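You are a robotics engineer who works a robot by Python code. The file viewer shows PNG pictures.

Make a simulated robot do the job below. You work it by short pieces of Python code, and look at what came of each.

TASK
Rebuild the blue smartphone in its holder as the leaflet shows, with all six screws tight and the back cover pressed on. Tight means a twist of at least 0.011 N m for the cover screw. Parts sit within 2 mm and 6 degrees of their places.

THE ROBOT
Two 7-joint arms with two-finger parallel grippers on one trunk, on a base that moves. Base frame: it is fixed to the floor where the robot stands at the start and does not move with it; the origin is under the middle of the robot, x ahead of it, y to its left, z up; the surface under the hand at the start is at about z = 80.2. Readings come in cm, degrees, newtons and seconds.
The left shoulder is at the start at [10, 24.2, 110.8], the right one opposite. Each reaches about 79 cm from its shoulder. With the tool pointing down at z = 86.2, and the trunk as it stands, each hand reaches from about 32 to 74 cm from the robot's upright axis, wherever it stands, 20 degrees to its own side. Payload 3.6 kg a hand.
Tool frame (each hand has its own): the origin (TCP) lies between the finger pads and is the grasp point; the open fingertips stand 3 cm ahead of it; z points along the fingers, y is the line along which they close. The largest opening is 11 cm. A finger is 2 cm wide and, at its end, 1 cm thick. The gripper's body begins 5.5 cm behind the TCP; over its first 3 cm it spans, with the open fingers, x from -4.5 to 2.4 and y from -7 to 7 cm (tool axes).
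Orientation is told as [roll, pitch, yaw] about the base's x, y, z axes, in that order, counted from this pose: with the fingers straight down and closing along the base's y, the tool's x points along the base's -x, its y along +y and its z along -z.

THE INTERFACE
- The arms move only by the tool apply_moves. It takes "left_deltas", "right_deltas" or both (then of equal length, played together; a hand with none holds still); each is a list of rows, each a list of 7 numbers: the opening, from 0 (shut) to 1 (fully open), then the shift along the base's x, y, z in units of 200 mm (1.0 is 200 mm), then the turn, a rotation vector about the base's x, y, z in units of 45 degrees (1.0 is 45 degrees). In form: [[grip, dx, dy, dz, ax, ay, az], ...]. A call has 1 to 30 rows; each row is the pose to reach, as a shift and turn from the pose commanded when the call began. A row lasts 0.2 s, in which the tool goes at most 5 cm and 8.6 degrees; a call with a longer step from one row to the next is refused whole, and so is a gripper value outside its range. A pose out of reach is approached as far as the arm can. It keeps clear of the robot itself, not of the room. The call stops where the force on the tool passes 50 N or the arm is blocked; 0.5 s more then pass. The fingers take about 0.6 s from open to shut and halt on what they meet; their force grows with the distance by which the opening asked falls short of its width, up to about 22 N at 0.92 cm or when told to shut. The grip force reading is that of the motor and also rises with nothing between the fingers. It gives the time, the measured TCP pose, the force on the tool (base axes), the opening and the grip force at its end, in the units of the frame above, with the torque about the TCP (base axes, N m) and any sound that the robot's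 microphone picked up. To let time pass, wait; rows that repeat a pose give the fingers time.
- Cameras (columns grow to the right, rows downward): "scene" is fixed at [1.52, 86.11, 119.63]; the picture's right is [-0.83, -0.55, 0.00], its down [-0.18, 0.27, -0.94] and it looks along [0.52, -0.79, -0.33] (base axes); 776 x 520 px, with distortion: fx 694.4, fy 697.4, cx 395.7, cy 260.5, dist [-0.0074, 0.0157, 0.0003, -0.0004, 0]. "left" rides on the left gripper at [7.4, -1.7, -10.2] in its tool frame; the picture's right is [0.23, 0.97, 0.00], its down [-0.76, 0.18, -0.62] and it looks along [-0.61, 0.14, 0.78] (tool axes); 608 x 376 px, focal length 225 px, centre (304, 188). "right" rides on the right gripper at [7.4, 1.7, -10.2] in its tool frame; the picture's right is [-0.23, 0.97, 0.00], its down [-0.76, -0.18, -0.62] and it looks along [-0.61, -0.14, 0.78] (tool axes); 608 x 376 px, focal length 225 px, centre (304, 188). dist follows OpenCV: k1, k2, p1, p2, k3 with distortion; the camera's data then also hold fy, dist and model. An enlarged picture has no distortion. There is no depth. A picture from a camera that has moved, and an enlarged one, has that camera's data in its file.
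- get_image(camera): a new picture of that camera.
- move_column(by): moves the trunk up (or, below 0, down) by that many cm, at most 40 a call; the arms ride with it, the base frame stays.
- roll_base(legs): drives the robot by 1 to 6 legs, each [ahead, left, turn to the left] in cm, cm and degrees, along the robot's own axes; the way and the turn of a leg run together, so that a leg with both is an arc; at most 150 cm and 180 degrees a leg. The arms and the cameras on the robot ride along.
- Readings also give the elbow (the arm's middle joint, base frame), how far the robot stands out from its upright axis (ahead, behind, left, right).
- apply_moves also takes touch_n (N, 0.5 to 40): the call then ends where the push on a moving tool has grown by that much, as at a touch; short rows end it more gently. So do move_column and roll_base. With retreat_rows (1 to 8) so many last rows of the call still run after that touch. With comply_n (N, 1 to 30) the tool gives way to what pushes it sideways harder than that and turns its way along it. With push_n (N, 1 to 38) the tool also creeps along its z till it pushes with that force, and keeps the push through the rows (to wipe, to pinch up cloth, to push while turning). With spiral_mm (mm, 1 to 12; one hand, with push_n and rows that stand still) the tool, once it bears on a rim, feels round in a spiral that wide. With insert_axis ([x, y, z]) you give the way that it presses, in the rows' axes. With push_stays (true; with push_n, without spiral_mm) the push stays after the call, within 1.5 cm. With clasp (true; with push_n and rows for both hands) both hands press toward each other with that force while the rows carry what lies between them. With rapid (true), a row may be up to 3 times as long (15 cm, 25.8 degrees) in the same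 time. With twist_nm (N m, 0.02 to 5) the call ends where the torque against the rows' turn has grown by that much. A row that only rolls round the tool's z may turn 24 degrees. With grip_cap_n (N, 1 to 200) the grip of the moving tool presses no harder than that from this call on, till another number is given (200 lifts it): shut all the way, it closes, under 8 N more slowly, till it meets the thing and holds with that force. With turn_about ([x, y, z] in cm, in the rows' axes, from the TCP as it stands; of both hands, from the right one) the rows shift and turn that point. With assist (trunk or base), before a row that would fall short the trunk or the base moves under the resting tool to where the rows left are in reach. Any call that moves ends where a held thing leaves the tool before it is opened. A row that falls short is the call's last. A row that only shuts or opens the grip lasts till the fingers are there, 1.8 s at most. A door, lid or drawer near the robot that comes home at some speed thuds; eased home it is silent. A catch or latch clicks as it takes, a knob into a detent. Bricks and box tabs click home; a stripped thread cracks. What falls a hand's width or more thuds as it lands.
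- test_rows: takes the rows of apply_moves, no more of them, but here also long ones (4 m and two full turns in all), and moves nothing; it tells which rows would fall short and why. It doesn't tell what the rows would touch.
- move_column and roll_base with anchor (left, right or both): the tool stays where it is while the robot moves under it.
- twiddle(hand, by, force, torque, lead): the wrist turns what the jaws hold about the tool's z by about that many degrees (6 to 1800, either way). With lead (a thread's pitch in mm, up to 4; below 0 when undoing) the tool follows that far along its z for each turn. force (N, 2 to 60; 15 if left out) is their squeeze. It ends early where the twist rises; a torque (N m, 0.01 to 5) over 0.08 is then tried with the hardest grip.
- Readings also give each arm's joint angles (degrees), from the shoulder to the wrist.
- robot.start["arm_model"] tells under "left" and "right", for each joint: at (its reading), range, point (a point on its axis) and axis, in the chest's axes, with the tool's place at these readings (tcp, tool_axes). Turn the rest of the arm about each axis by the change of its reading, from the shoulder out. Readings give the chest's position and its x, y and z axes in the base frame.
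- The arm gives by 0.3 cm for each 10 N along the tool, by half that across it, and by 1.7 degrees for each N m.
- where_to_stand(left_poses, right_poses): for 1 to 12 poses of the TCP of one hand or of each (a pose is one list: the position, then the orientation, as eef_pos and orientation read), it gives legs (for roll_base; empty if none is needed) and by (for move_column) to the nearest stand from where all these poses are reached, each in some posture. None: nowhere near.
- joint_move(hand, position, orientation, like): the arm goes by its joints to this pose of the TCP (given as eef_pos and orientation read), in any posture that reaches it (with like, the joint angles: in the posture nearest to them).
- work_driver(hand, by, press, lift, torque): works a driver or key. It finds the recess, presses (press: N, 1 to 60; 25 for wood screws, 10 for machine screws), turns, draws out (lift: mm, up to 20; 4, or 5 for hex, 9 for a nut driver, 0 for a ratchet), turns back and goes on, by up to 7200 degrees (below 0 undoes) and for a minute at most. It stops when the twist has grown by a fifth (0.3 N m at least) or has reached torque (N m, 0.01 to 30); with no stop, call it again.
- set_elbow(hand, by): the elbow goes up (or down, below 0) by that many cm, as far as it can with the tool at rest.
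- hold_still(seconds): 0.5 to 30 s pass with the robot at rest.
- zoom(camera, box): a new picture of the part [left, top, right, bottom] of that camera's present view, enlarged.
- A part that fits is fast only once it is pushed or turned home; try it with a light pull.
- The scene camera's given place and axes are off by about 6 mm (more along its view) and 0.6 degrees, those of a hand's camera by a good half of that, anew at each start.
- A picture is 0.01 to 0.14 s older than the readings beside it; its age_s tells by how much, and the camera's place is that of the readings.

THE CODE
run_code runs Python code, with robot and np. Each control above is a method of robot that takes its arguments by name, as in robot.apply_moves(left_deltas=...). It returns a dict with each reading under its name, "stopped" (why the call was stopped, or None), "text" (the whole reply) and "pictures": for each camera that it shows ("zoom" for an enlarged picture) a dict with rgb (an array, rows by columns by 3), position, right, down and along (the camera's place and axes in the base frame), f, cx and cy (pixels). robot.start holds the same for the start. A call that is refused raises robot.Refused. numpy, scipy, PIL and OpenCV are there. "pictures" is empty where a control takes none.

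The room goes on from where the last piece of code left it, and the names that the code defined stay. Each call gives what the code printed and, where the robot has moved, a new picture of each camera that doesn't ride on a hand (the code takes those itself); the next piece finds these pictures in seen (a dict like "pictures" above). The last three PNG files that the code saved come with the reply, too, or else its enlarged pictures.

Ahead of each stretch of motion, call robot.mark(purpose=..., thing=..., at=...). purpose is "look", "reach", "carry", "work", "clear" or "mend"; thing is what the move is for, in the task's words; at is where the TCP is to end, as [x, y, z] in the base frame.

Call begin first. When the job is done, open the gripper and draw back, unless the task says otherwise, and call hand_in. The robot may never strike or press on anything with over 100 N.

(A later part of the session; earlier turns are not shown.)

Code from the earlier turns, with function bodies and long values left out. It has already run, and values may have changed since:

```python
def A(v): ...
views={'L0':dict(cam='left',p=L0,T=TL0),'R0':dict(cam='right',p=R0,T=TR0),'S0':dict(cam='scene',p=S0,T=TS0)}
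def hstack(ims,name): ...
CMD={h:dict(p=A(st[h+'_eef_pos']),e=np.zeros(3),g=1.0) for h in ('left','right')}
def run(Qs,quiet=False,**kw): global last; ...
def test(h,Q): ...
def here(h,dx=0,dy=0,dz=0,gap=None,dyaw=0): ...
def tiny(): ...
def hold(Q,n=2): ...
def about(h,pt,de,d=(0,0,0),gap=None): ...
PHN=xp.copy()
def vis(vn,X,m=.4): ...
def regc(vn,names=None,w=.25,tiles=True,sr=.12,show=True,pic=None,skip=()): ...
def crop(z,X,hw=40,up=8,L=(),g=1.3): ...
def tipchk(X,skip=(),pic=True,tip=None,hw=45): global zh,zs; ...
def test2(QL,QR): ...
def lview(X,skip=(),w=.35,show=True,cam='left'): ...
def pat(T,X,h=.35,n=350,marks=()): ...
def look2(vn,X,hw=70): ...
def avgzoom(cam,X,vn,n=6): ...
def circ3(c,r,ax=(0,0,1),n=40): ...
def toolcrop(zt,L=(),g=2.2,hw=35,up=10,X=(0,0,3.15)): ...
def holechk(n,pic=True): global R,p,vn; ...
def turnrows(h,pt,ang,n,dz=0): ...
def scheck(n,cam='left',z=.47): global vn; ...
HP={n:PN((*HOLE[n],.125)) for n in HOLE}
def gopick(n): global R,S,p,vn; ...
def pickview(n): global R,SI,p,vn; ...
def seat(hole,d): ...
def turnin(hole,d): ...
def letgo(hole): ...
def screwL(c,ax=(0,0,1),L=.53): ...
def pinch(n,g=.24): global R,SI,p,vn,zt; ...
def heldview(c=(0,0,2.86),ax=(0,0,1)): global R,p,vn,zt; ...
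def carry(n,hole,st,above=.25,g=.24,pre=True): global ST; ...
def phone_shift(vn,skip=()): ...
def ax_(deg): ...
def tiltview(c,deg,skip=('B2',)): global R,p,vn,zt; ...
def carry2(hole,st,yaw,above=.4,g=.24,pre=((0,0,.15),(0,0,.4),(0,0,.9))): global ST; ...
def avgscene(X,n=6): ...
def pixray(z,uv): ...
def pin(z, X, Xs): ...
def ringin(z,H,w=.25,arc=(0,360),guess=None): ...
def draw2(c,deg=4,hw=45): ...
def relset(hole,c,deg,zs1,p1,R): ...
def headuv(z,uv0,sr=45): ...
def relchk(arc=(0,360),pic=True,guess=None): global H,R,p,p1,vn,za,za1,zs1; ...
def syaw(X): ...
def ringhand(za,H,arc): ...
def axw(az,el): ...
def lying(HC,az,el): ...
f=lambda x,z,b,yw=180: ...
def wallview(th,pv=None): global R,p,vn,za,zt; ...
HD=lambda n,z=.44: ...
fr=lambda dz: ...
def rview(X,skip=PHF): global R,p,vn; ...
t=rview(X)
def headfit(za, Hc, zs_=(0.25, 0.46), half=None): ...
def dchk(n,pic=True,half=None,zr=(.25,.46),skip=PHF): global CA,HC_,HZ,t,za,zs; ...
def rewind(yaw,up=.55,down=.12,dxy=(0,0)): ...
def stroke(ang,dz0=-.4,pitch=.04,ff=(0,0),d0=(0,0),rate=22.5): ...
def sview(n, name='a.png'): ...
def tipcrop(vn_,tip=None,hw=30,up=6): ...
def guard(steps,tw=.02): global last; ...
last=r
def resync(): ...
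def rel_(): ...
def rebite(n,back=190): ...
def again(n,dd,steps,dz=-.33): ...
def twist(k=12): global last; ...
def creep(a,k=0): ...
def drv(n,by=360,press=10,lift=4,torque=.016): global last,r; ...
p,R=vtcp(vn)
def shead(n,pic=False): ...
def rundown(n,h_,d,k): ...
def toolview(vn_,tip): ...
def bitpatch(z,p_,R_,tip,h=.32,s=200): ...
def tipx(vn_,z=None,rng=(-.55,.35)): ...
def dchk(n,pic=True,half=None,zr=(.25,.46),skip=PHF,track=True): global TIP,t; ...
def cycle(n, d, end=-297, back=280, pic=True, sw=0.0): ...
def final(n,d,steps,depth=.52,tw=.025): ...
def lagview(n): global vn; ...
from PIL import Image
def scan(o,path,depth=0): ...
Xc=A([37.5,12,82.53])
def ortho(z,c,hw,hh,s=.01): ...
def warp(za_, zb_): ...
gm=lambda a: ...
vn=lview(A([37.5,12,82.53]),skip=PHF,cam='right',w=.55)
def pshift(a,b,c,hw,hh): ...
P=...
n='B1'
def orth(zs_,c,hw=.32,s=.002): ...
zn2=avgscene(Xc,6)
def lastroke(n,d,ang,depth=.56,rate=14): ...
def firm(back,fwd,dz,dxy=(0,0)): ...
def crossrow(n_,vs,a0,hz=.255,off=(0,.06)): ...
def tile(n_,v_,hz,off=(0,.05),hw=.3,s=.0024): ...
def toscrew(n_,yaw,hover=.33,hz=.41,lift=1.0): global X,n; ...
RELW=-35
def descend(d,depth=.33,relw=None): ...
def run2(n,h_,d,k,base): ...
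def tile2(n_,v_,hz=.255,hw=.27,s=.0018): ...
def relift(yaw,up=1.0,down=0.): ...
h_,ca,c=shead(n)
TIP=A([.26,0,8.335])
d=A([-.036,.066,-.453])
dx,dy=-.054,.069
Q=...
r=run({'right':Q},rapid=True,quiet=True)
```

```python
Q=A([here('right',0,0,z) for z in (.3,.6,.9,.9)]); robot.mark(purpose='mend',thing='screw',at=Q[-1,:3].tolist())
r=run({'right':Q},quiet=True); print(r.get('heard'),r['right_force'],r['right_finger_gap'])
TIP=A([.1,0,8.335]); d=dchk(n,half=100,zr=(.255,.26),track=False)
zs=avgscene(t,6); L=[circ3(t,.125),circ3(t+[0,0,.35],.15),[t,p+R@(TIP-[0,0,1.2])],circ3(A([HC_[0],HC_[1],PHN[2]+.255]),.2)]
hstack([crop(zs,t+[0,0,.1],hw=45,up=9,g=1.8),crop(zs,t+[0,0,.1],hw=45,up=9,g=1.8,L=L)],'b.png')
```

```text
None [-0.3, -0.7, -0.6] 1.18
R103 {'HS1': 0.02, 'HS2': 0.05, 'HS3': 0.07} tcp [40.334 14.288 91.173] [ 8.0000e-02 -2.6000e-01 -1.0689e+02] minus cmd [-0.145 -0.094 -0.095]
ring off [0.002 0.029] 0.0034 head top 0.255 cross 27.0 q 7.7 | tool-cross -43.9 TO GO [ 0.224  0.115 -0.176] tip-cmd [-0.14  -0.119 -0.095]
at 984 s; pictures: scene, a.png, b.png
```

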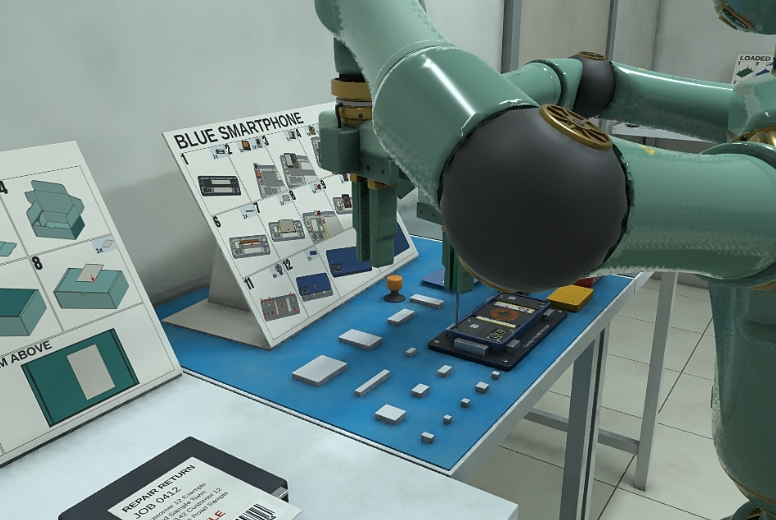

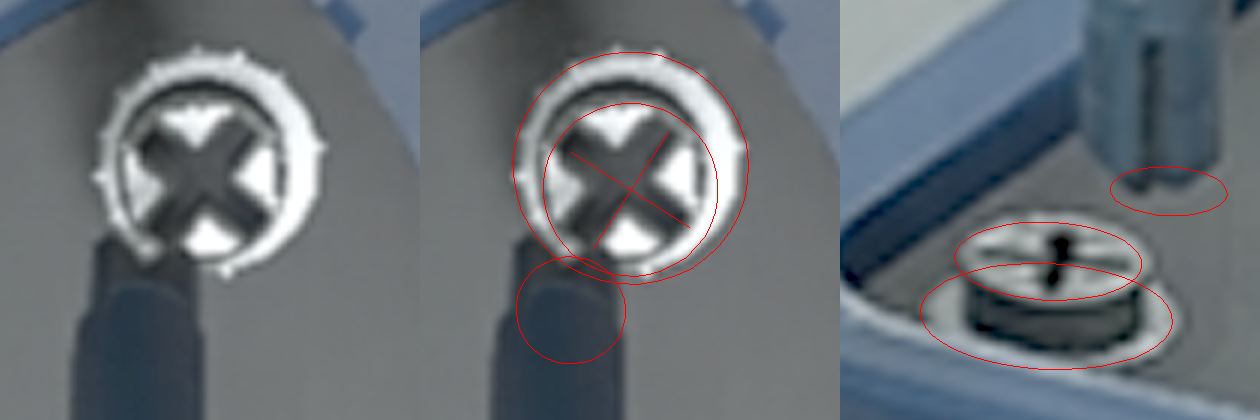

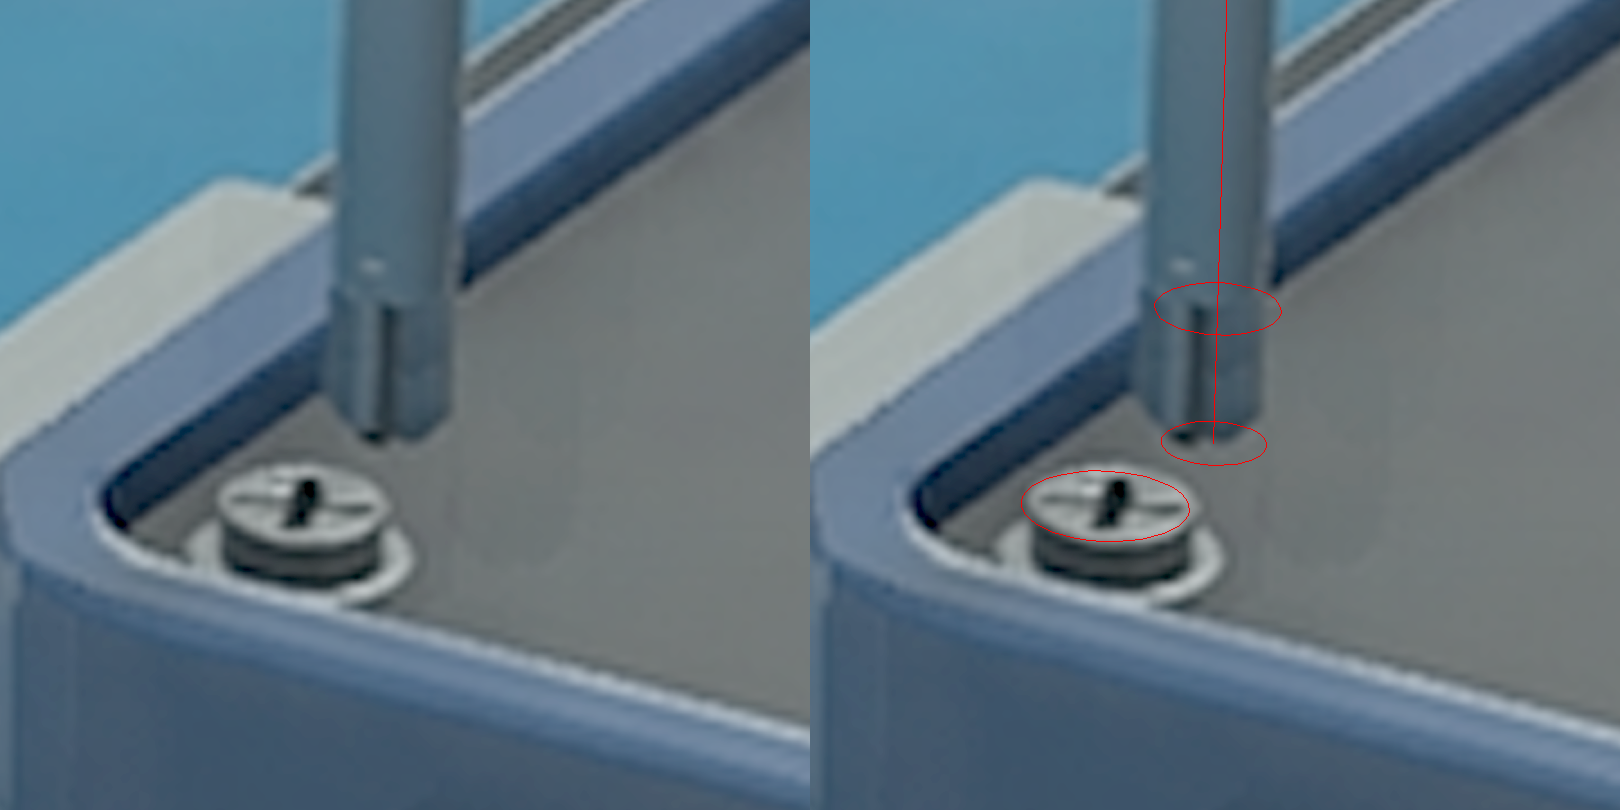

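```python
TIP=A([.18,0,8.335])
def nudge(d,de=0,k=3,purpose='mend'):
    Q=hold(A([about('right',TIP,(0,0,de*f),A(d)*f) for f in np.linspace(0,1,k+1)[1:]]),2); robot.mark(purpose=purpose,thing='screw',at=Q[-1,:3].tolist())
    r=run({'right':Q},quiet=True); print('F',r.get('right_mean force'),r.get('heard'),r['right_orientation'],np.round(A(r['right_eef_pos'])-CMD['right']['p'],2))
def bigview(hz=.255):
    global zs
    zs=avgscene(t,6); L=[circ3(t,.125),circ3(t+[0,0,.35],.15),[t,p+R@(TIP-[0,0,1.2])],circ3(A([HC_[0],HC_[1],PHN[2]+hz]),.2)]
    hstack([crop(zs,t+[0,0,.1],hw=35,up=9,g=1.8),crop(zs,t+[0,0,.1],hw=35,up=9,g=1.8,L=L)],'b.png')
nudge([.16,.05,0],de=3)
d=dchk(n,half=100,zr=(.255,.26),track=False); bigview()
```

```text
F [0.2, 0.07, -0.27] None [0.0, -0.2, -103.9] [0.03 0.06 0.01]
R104 {'HS1': 0.03, 'HS2': 0.05} tcp [40.521 14.362 91.226] [  -0.14   -0.25 -103.96] minus cmd [-0.127 -0.068 -0.041]
ring off [0.004 0.032] 0.0035 head top 0.255 cross 25.5 q 7.4 | tool-cross -39.5 TO GO [ 0.054 -0.043 -0.229] tip-cmd [-0.151 -0.085 -0.042]
at 985 s; pictures: scene, a.png, b.png
```

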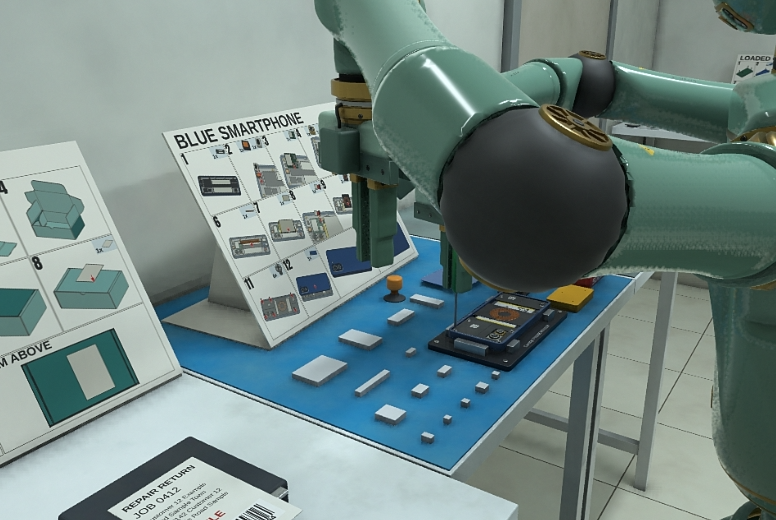

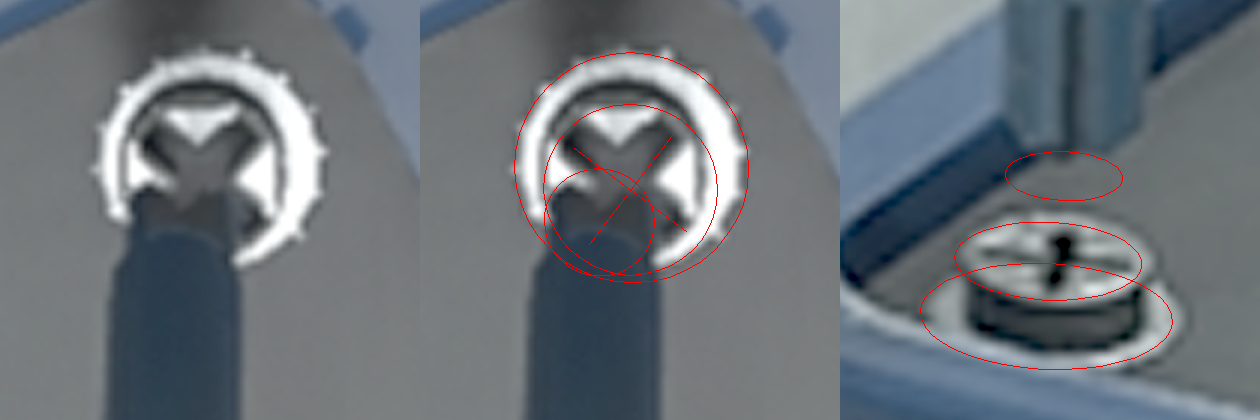

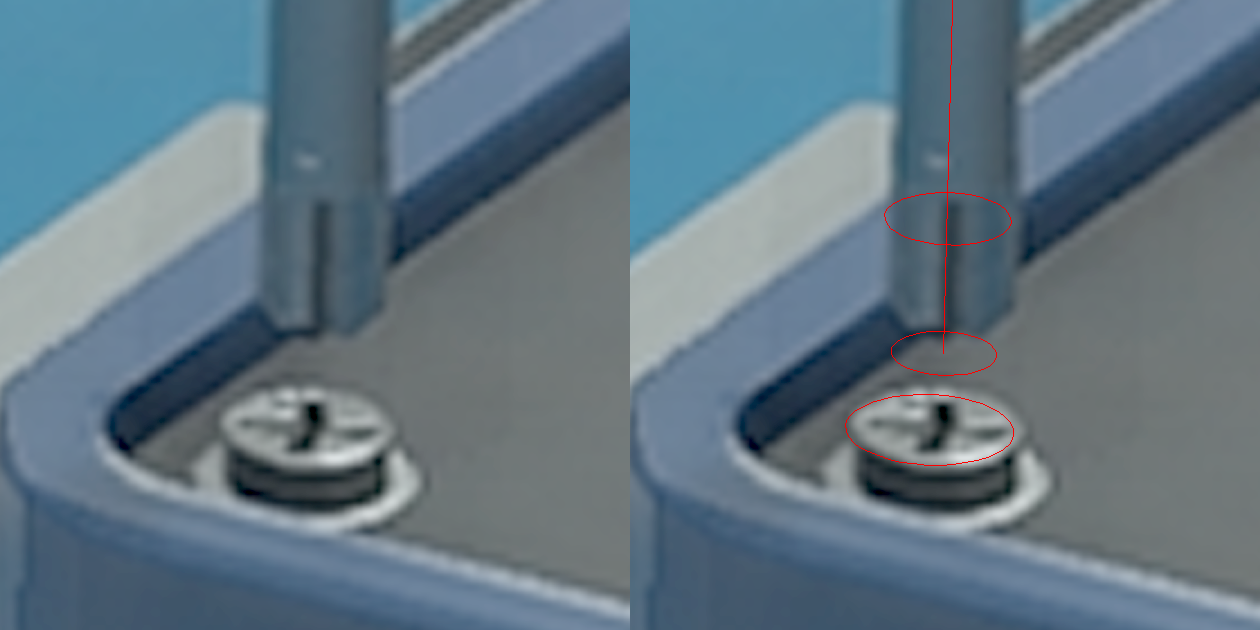

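```python
TIP=A([.18,0,8.32])
nudge([.04,-.02,-.25-.33],de=0,k=4,purpose='work'); lagview(n)
```

```text
F [0.1, 0.05, 0.56] None [0.0, -0.2, -103.9] [-0.02 -0.07  0.06]
tool az mod 90 76.1
at 987 s; pictures: scene, a.png
```

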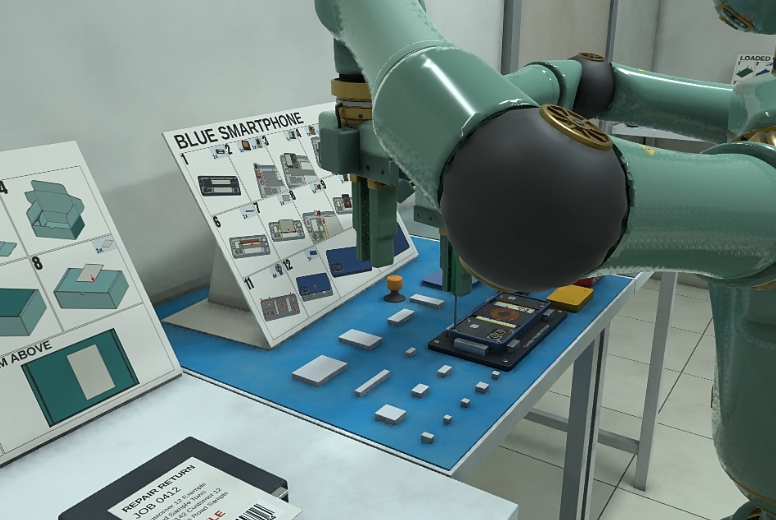

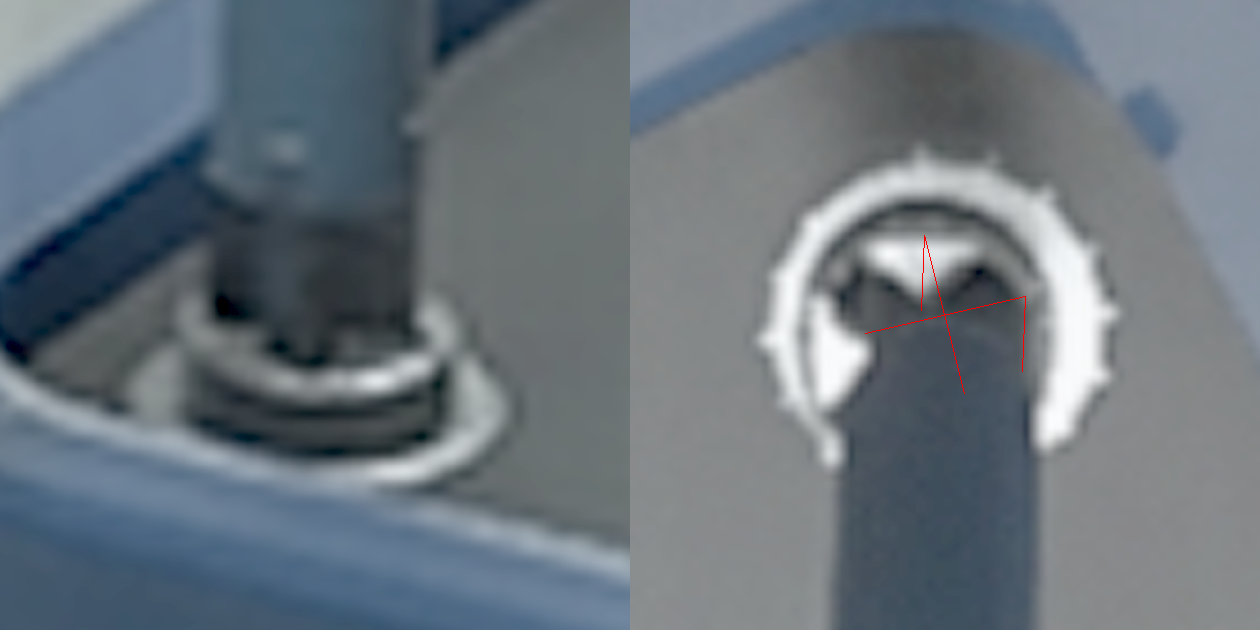

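```python
v0=vn; firm(0,45,.38); Image.open('a.png').save('b.png'); crossrow('B1',[v0,vn],0,off=(-.02,.05))
```

```text
F [-0.63, -0.3, 10.88] heard None None [-0.2, -0.2, -148.8] [-0.04  0.03  0.33]
tool az mod 90 31.2
at 989 s; pictures: scene, b.png, a.png
```

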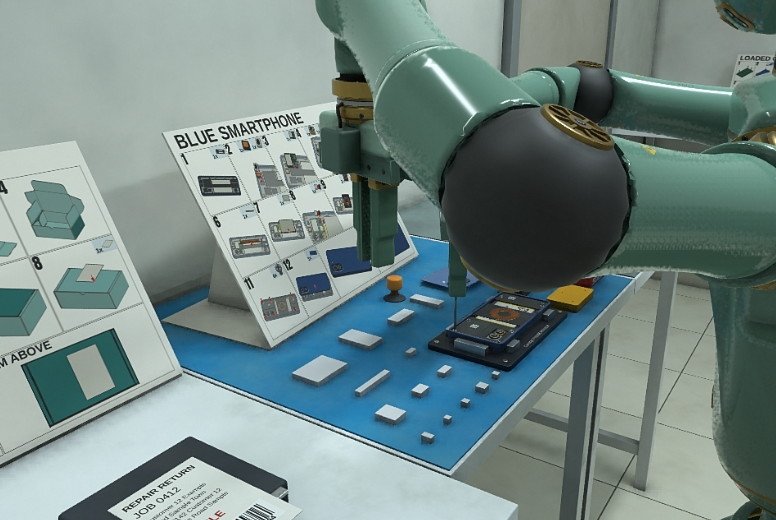

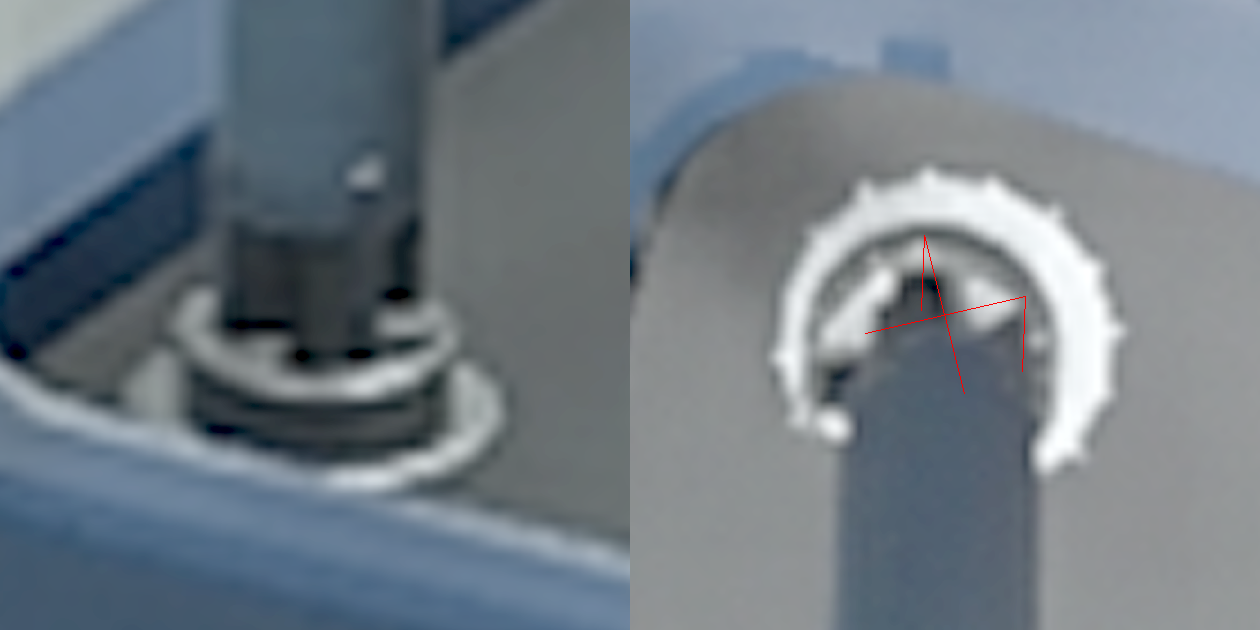

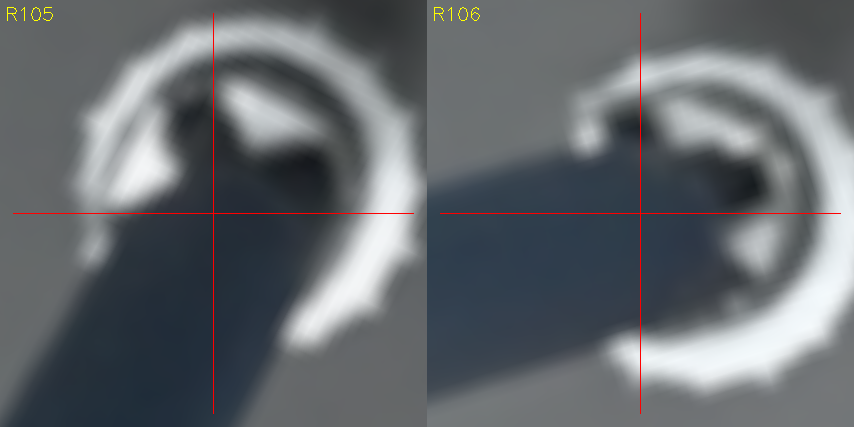

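```python
print(last['time_s'],CMD['right']['e'],vn)
v0=vn; firm(0,80,.1); print(last['right_finger_gap']); Image.open('a.png').save('b.png'); crossrow('B1',['R100',v0,vn],21,off=(-.02,.05))
```

```text
989.2 [ 0.00000000e+00 -1.00000000e-01 -1.48619353e+02] R106
F [-0.1, -0.49, 10.79] heard None None [0.0, -0.1, 131.3] [ 0.03 -0.11  0.49]
tool az mod 90 41.3
1.18
at 993 s; pictures: scene, b.png, a.png
```

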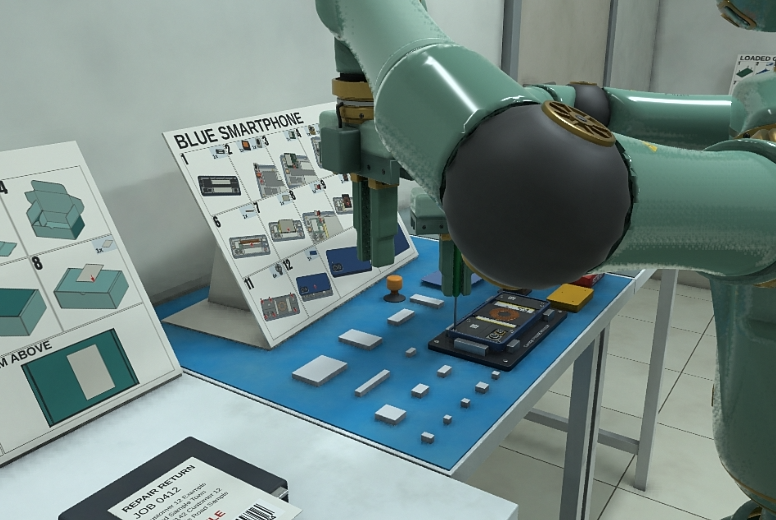

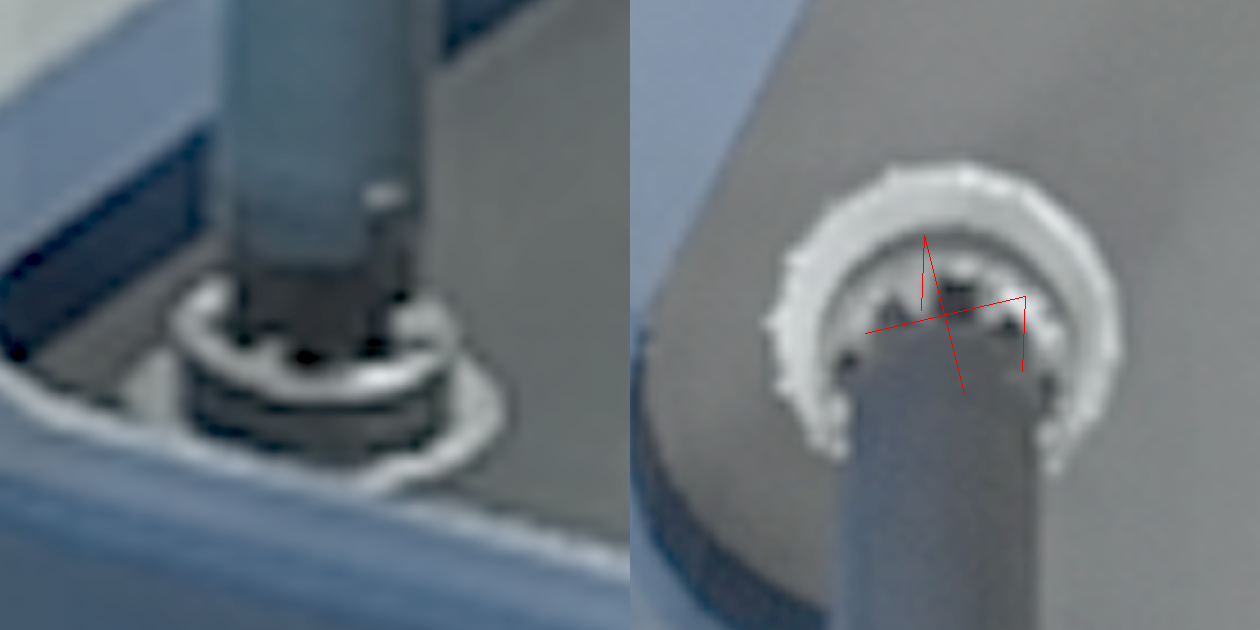

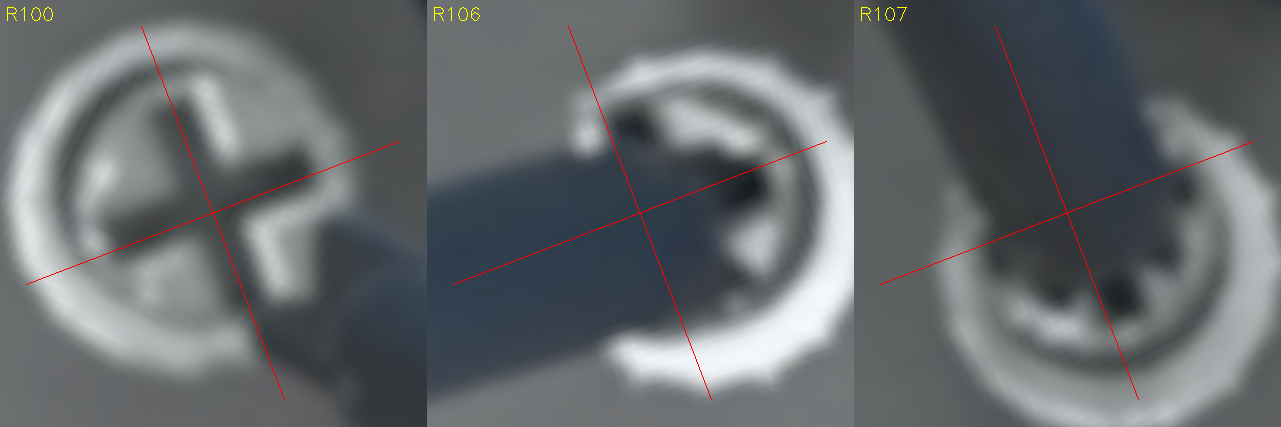

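```python
for k,v in views.items():
    if k[0]=='L' and k[1:].isdigit() and 281<v['st']['time_s']<440:
        st=v['st']; p_=A(st['left_eef_pos']); near=min(HP,key=lambda q:np.linalg.norm(HP[q][:2]-p_[:2])); dd=np.linalg.norm(HP[near][:2]-p_[:2])
        print(k,st['time_s'],near if dd<1.5 else '--',np.round(p_,2),st['left_orientation'],st['left_finger_gap'],st.get('heard'))
tiny()
```

```text
Traceback (most recent call last):
  File "code444", line 2, in <module>
    if k[0]=='L' and k[1:].isdigit() and 281<v['st']['time_s']<440:
                                             ~^^^^^^
KeyError: 'st'
at 993 s; pictures: none, as the robot has not moved
```

```python
for k,v in views.items():
    if k[0]=='L' and k[1:].isdigit() and 'st' in v and 281<v['st']['time_s']<440:
        st=v['st']; p_=A(st['left_eef_pos']); near=min(HP,key=lambda q:np.linalg.norm(HP[q][:2]-p_[:2])); dd=np.linalg.norm(HP[near][:2]-p_[:2])
        print(k,st['time_s'],near if dd<1.5 else '--',np.round(p_,2),st['left_orientation'],st['left_finger_gap'],st.get('heard'))
tiny()
```

```text
L122 285.3 -- [34.72 -5.94 85.3 ] [0.0, -0.1, 89.7] 1.37 None
L123 287.1 -- [34.91 -5.79 84.61] [0.2, -0.1, 61.7] 1.1 None
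L124 287.8 -- [34.9  -5.8  84.61] [0.2, -0.1, 61.7] 1.1 None
L125 289.0 -- [34.86 -5.84 84.6 ] [0.2, 0.0, 61.1] 0.29 None
L126 293.9 B6 [34.66  0.66 86.54] [-0.2, 0.0, 179.7] 0.29 None
L127 295.2 B6 [34.42  0.64 86.04] [-0.2, 0.0, -179.7] 0.29 None
L128 296.1 B6 [34.52  0.58 85.85] [-0.2, 0.0, -179.7] 0.29 None
L129 297.0 B6 [34.53  0.58 85.85] [-0.2, 0.0, -179.7] 0.29 None
L130 297.9 B6 [34.65  0.58 85.87] [-0.2, -0.1, -179.7] 0.29 None
L131 298.8 B6 [34.56  0.57 85.64] [-0.3, 0.0, -179.7] 0.29 None
L132 301.5 B6 [34.43  0.73 85.66] [0.0, 0.4, -0.3] 0.29 None
L133 303.2 B6 [34.63  0.58 86.81] [0.0, 0.4, 0.0] 1.3 None
L134 307.5 -- [32.31 -5.83 84.54] [0.2, 0.0, 90.0] 1.26 None
L135 308.5 -- [32.34 -5.78 84.53] [0.3, 0.0, 90.0] 0.31 None
L136 313.6 B3 [40.76  0.69 86.06] [-0.1, -0.2, -179.7] 0.31 None
L137 314.5 B3 [40.75  0.64 85.85] [-0.1, -0.2, -179.9] 0.31 None
L138 315.3 B3 [40.74  0.66 85.71] [-0.1, -0.2, -179.7] 0.29 None
L139 317.9 B3 [40.74  0.68 85.71] [-0.1, 0.3, 0.0] 0.25 None
L140 319.2 B3 [40.92  0.67 86.9 ] [0.0, 0.0, -0.1] 1.29 None
L141 323.5 -- [34.93 -8.39 84.48] [0.0, 0.0, 89.8] 1.29 None
L142 324.9 -- [34.89 -8.35 84.6 ] [0.2, -0.1, 90.0] 0.28 None
L143 329.8 B5 [34.69 10.77 86.06] [-0.1, 0.0, -179.9] 0.28 None
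L144 330.7 B5 [34.52 10.59 85.85] [-0.1, 0.0, -179.9] 0.28 None
L145 331.4 B5 [34.49 10.69 85.63] [-0.1, -0.1, -179.9] 0.29 None
L146 334.0 B5 [34.5  10.74 85.68] [-0.1, 0.3, 0.0] 0.29 None
L147 335.4 B5 [34.51 10.7  86.91] [-0.1, 0.3, 0.0] 1.27 None
L148 339.6 -- [32.34 -8.36 84.49] [0.2, 0.1, 89.9] 1.27 None
L149 341.0 -- [32.32 -8.46 84.57] [-0.2, -0.3, 90.1] 0.29 None
L150 342.1 -- [32.24 -8.49 84.91] [-0.3, 0.2, 90.3] 0.0 None
L151 343.4 -- [32.22 -8.39 84.56] [-0.1, -0.2, 90.4] 1.23 None
L152 345.3 -- [32.15 -8.36 84.47] [0.0, -0.4, -179.6] 1.23 None
L153 346.9 -- [32.17 -8.36 84.5 ] [-0.3, -0.1, -179.6] 0.33 None
L154 348.7 -- [32.18 -8.34 84.49] [0.1, 0.1, -179.5] 0.84 None
L155 351.3 -- [ 35.   -11.12  84.62] [0.0, -0.2, -179.8] 1.16 None
L156 352.2 -- [ 34.78 -10.87  84.49] [0.1, -0.3, 179.7] 0.73 None
L157 352.9 -- [ 34.79 -10.87  84.49] [0.1, -0.3, 179.7] 0.73 None
L158 354.1 -- [ 34.93 -10.98  84.73] [0.1, -0.4, 179.7] 0.01 None
L159 355.2 -- [ 34.91 -10.93  84.7 ] [0.1, -0.4, 179.7] 0.8 None
L160 356.1 -- [ 34.95 -11.02  84.69] [0.1, -0.4, 179.7] 0.8 None
L161 356.8 -- [ 34.96 -11.02  84.69] [0.1, -0.4, 179.7] 0.8 None
L162 357.7 -- [ 34.96 -11.11  84.44] [0.1, -0.4, 179.7] 0.8 None
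L163 358.4 -- [ 34.87 -11.07  84.6 ] [0.1, -0.4, 179.7] 0.8 None
L164 359.4 -- [ 35.02 -10.99  84.53] [0.0, -0.5, 179.8] 0.37 None
L165 360.6 -- [ 34.93 -11.1   85.43] [-0.1, -0.5, 179.8] 0.37 None
L166 363.8 B2 [40.65 10.69 86.03] [0.1, 0.3, -179.8] 0.37 None
L167 364.7 B2 [40.7  10.68 85.89] [0.1, 0.3, -179.8] 0.37 None
L168 365.6 B2 [40.71 10.68 85.79] [0.1, 0.3, -179.8] 0.37 None
L169 369.3 -- [36.69 -5.72 84.66] [0.1, 0.3, -179.8] 0.37 None
L170 369.3 -- [36.69 -5.72 84.66] [0.1, 0.3, -179.8] 0.37 None
L171 370.4 -- [36.16 -5.8  84.5 ] [0.1, 0.3, -179.8] 0.37 None
L172 371.5 -- [36.43 -5.86 84.52] [0.0, 0.3, -179.7] 0.37 None
L173 373.0 -- [36.18 -5.82 84.58] [0.1, 0.3, -179.8] 0.37 None
L174 373.9 -- [35.9  -5.69 84.63] [0.1, 0.2, -179.8] 0.37 None
L175 374.8 -- [35.83 -5.75 84.64] [0.1, 0.2, -179.8] 0.37 None
L176 378.7 B2 [40.7  10.88 86.3 ] [0.1, 0.1, 117.2] 0.37 None
L177 378.7 B2 [40.7  10.88 86.3 ] [0.1, 0.1, 117.2] 0.37 None
L178 379.6 B2 [40.54 10.92 85.96] [0.1, 0.1, 117.2] 0.37 None
L179 380.3 B2 [40.6  10.93 85.8 ] [0.1, 0.1, 117.2] 0.37 None
L180 381.2 B2 [40.62 10.97 85.67] [0.1, 0.1, 117.2] 0.37 None
L181 383.6 B2 [40.91 10.64 85.72] [0.0, 0.2, -32.9] 0.37 None
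L182 384.9 B2 [40.83 10.55 86.95] [-0.1, 0.3, -32.9] 1.15 None
L183 390.2 -- [ 32.21 -10.99  84.74] [0.3, 0.4, 107.7] 1.15 None
L184 391.1 -- [ 32.3  -10.96  84.55] [0.3, 0.4, 107.7] 1.15 None
L185 392.6 -- [ 32.26 -11.    84.53] [0.0, 0.2, 107.5] 0.34 None
L186 396.4 B1 [40.61 14.57 86.17] [-0.1, 0.3, 118.6] 0.37 None
L187 396.4 B1 [40.61 14.57 86.17] [-0.1, 0.3, 118.6] 0.37 None
L188 397.3 B1 [40.48 14.37 85.96] [-0.1, 0.2, 118.6] 0.37 None
L189 398.2 B1 [40.72 14.5  85.87] [-0.1, 0.2, 118.6] 0.37 None
L190 398.9 B1 [40.73 14.5  85.87] [-0.1, 0.3, 118.6] 0.37 None
L191 399.6 B1 [40.75 14.45 85.86] [-0.1, 0.3, 118.6] 0.37 None
L192 402.0 B1 [40.65 14.46 85.71] [-0.1, 0.4, -21.2] 0.37 None
L193 403.5 B1 [40.74 14.46 86.86] [0.4, 0.1, -21.5] 1.16 None
L194 409.5 -- [31.14 -8.31 85.03] [0.1, 0.3, 175.2] 1.16 None
L195 410.6 -- [31.3  -8.15 84.53] [0.1, 0.2, 176.7] 1.16 None
L196 411.3 -- [31.36 -8.3  84.52] [0.1, 0.2, 176.6] 1.16 None
L197 412.3 -- [31.38 -8.37 84.61] [0.1, 0.2, 176.6] 1.16 None
L198 413.5 -- [31.41 -8.4  84.57] [0.1, 0.1, 176.6] 0.37 None
L199 415.8 -- [30.99 -8.43 84.69] [0.1, -24.9, 179.9] 0.4 None
L200 416.9 -- [31.36 -8.49 84.54] [0.1, -24.9, 179.9] 0.4 None
L201 417.8 -- [31.57 -8.47 84.54] [0.0, -25.0, 179.9] 0.4 None
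L202 419.7 -- [30.1  -8.32 84.45] [0.1, 0.2, -179.8] 0.33 None
L203 420.9 -- [30.31 -8.4  84.5 ] [0.1, 0.1, -179.9] 0.38 None
L204 421.6 -- [30.36 -8.42 84.54] [0.1, 0.1, -179.8] 0.36 None
L205 425.7 B4 [34.12 15.14 86.12] [0.1, -0.1, 114.9] 0.36 None
L206 425.7 B4 [34.12 15.14 86.12] [0.1, -0.1, 114.9] 0.36 None
L207 426.6 B4 [34.06 15.22 85.84] [0.2, -0.1, 114.9] 0.36 None
L208 427.3 B4 [34.22 15.14 85.92] [0.1, -0.1, 114.9] 0.36 None
L209 428.2 B4 [34.21 15.14 85.67] [0.2, -0.1, 114.9] 0.36 None
L210 430.6 B4 [35.2  14.32 85.71] [0.2, 0.1, -15.6] 0.36 None
L211 432.0 B4 [34.97 14.33 86.82] [0.2, 0.1, -15.5] 1.16 None
at 993 s; pictures: n.png
```

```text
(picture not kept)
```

```python
def turn(a,dz=0.,rate=8):
    k=int(abs(a)/rate)+2; Q=hold(A([about('right',TIP,(0,0,a*f),(0,0,dz*min(1,3*f))) for f in np.linspace(0,1,k)[1:]]),2); t_=test('right',Q); assert 'every row' in t_,t_
    robot.mark(purpose='work',thing='screw',at=Q[-1,:3].tolist())
    r=run({'right':Q},quiet=True); print('F',r.get('right_mean force'),'heard',r.get('heard'),r['stopped'],r['right_orientation'],np.round(A(r['right_eef_pos'])-CMD['right']['p'],2),'wing',round((r['right_orientation'][2]-RELW)%90,1)); lagview(n); Image.open('a.png').save('b.png')
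v0=vn; turn(94,dz=.1); crossrow('B1',[v0,vn],80,off=(-.02,.05))
```

```text
F [-0.88, -0.94, 8.44] heard None None [0.1, -0.5, -135.1] [0.01 0.09 0.29] wing 79.9
tool az mod 90 44.9
at 996 s; pictures: scene, b.png, a.png
```

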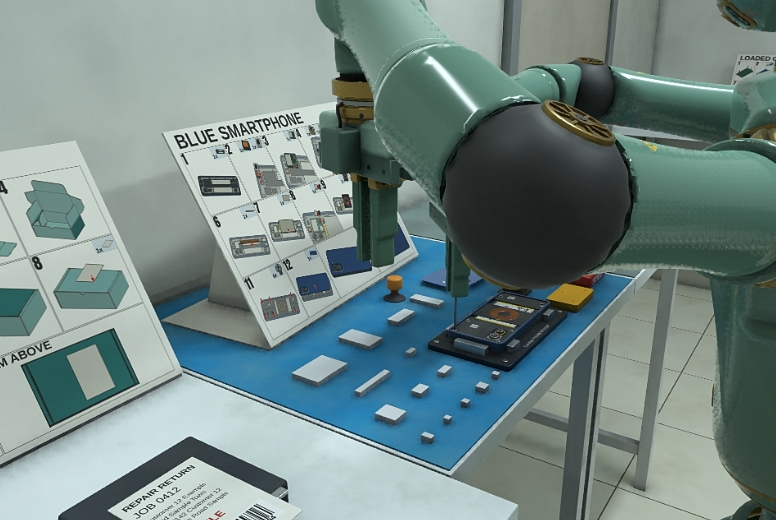

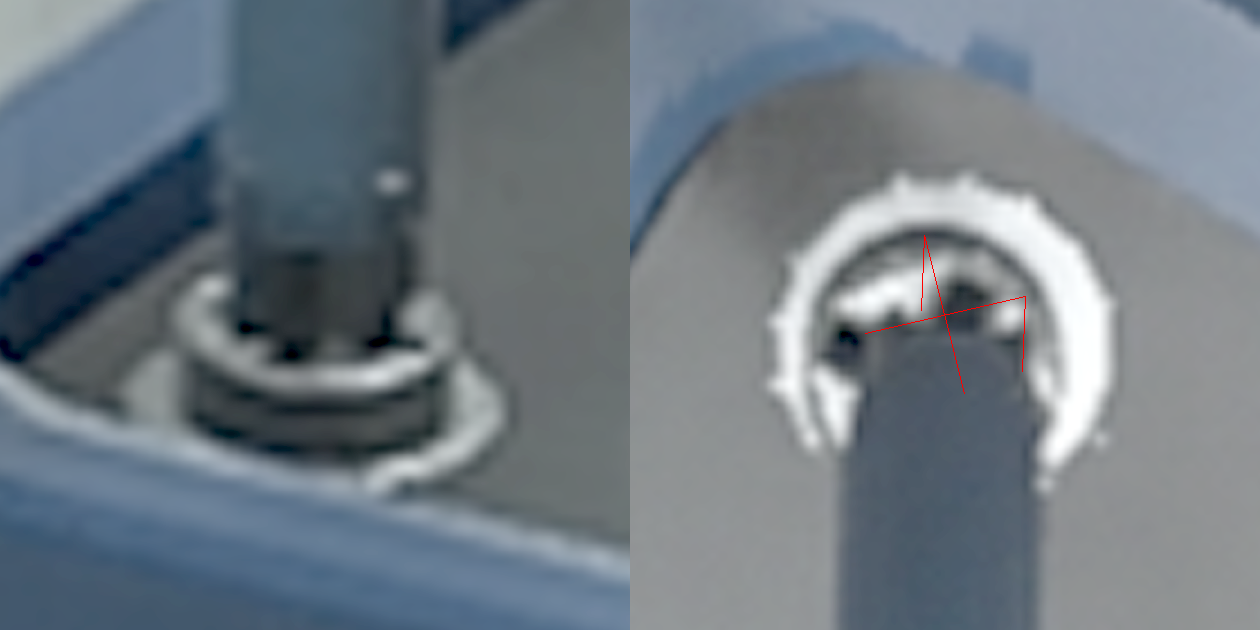

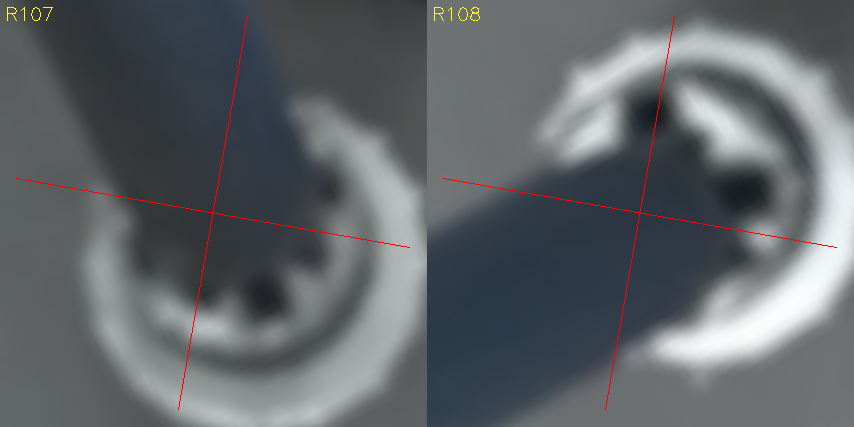

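```python
turn(-150,dz=-.15,rate=8.4)
relift(CMD['right']['e'][2]+1,up=1.2)
h_,ca,c=shead(n); print('head',h_,ca); d=dchk(n,half=100,zr=(.255,.26),track=False); bigview()
Image.open('a.png').save('c.png'); crossrow('B1',['R100','R104',vn],20,off=(-.02,.05))
```

```text
F [-0.27, -0.26, 11.27] heard None None [-0.4, -0.2, 75.1] [-0.06  0.04  0.37] wing 20.1
R109 nothing found
tool az mod 90 75.1
heard pop gap 1.18
head 0.2661240329480954 24.0
R110 {'HS1': 0.02, 'HS2': 0.03} tcp [40.645 14.66  91.272] [ 0.09 -0.55 76.16] minus cmd [-0.121 -0.071 -0.086]
ring off [0.013 0.034] 0.0039 head top 0.255 cross 25.5 q 10.2 | tool-cross -39.3 TO GO [-0.009 -0.102 -0.289] tip-cmd [-0.118 -0.004 -0.087]
at 1001 s; pictures: scene, b.png, c.png, a.png
```

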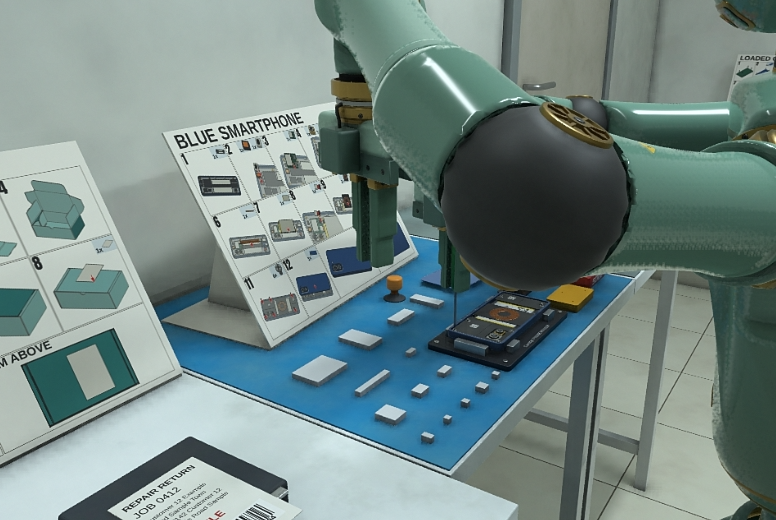

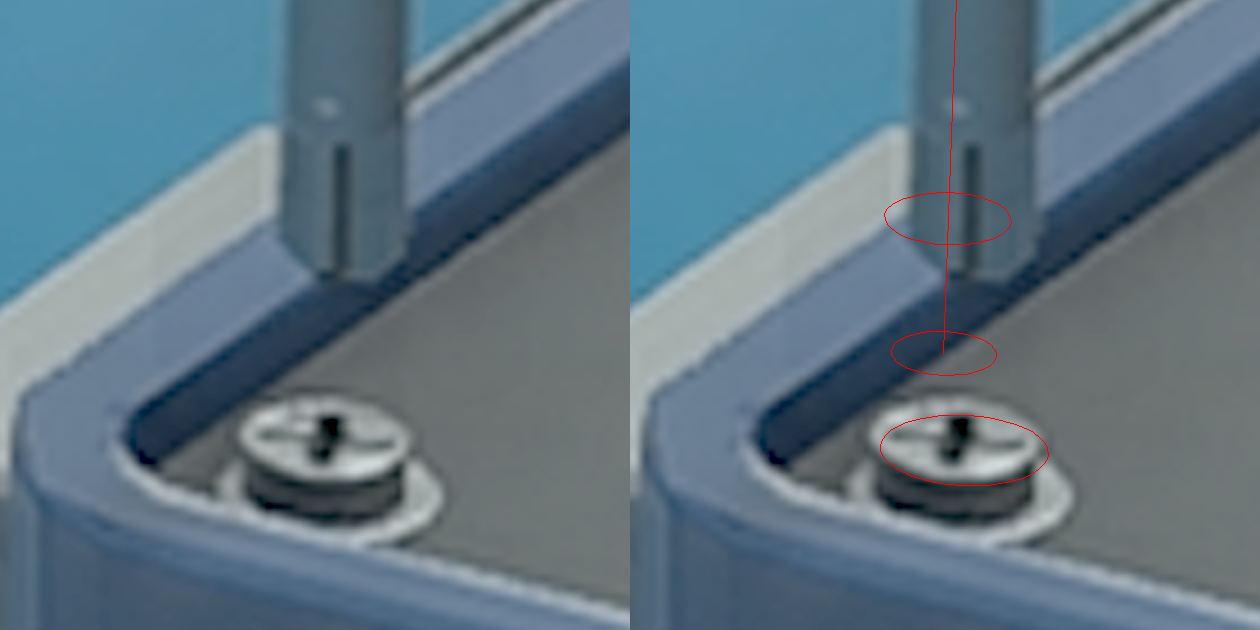

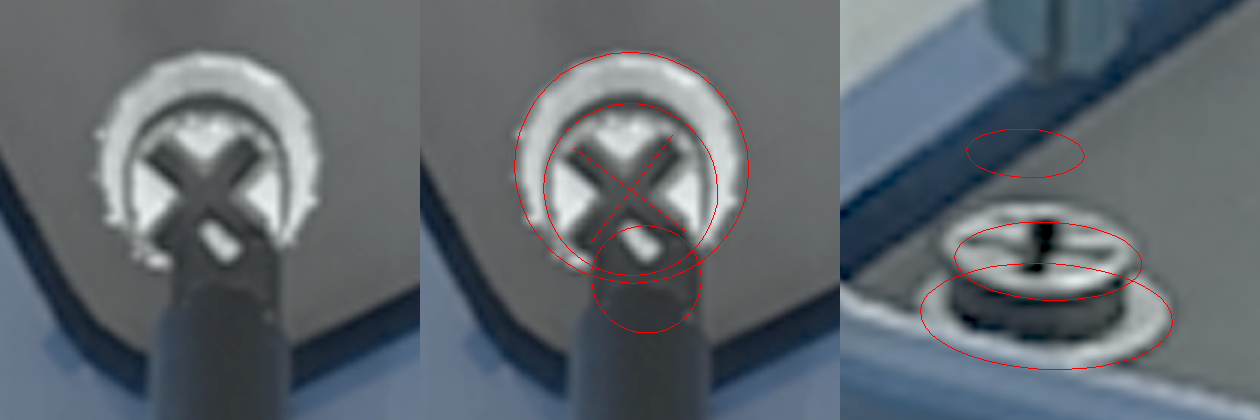

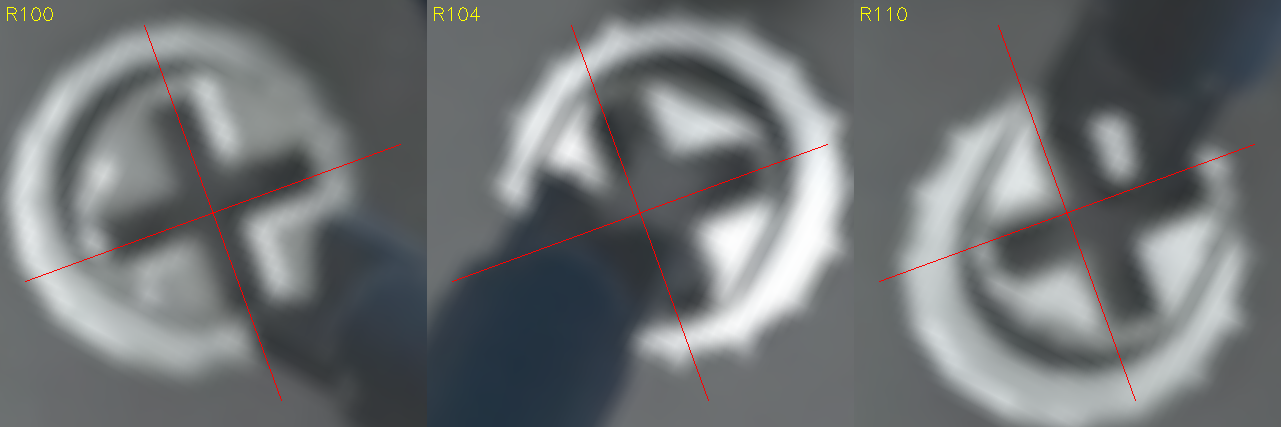

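```python
zn3=avgscene(Xc,10)
P2=dict(P); P2.update({'B1 head':((213,266),9,6),'B2 head':((295,207),9,6),'B2 ring':((295,213),13,4),'B3':((490,66),12,9),'QR bottom':((551,78),22,10),'rim far':((330,160),14,10),'rim near':((600,262),16,16),'plate edge':((400,215),40,7),'window edge':((470,262),30,5)})
for k,(c,hw,hh) in P2.items():
    try: print(k,*pshift(zn2['rgb'],zn3['rgb'],c,hw,hh))
    except Exception as e: print(k,'fail')
df=np.clip(128+3*(zn3['rgb'].astype(float)/zn3['rgb'][300:].mean()*zn2['rgb'][300:].mean()-zn2['rgb']),0,255).astype(np.uint8)
Image.fromarray(np.vstack([gm(zn3['rgb'])[130:400,150:650],df[130:400,150:650]])).resize((1500,1620),Image.LANCZOS).save('a.png')
```

```text
holder screw L [-0.03 -0.  ] 0.999
holder screw R [0.01 0.02] 1.0
text [ 0. -0.] 1.0
QR top [-1.26 -0.52] 0.993
groove [-1.65 -0.6 ] 0.978
window [-2.4  -0.56] 0.989
lens1 [-2.39 -0.62] 0.99
lens2 [-1.99 -0.54] 0.993
coil [-0.37 -0.3 ] 0.975
pad [-1.   -0.48] 0.994
batt label [0.18 0.16] 0.997
batt top [-0.58 -0.48] 0.993
plate corner [-1.17 -0.51] 0.996
coil corner [-0.44 -0.6 ] 0.991
rim corner R [-0.93 -0.55] 0.888
rim corner L [-1.58 -0.92] 0.981
bottom groove [ 0.93 -0.  ] 0.968
B5 [-0.99  0.66] 0.232
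B6 [0.6  0.32] 0.986
B1 head [-2.04 -1.14] 0.99
B2 head [-1.11 -0.8 ] 0.99
B2 ring [-1.12 -0.71] 0.988
B3 [ 1.2  -0.24] 0.991
QR bottom [ 1.12 -0.07] 0.998
rim far [ 0.28 -0.98] 0.989
rim near [-1.54 -0.28] 0.992
plate edge [ 0.37 -0.1 ] 0.999
window edge [-1.48 -0.58] 0.991
at 1001 s; pictures: a.png
```

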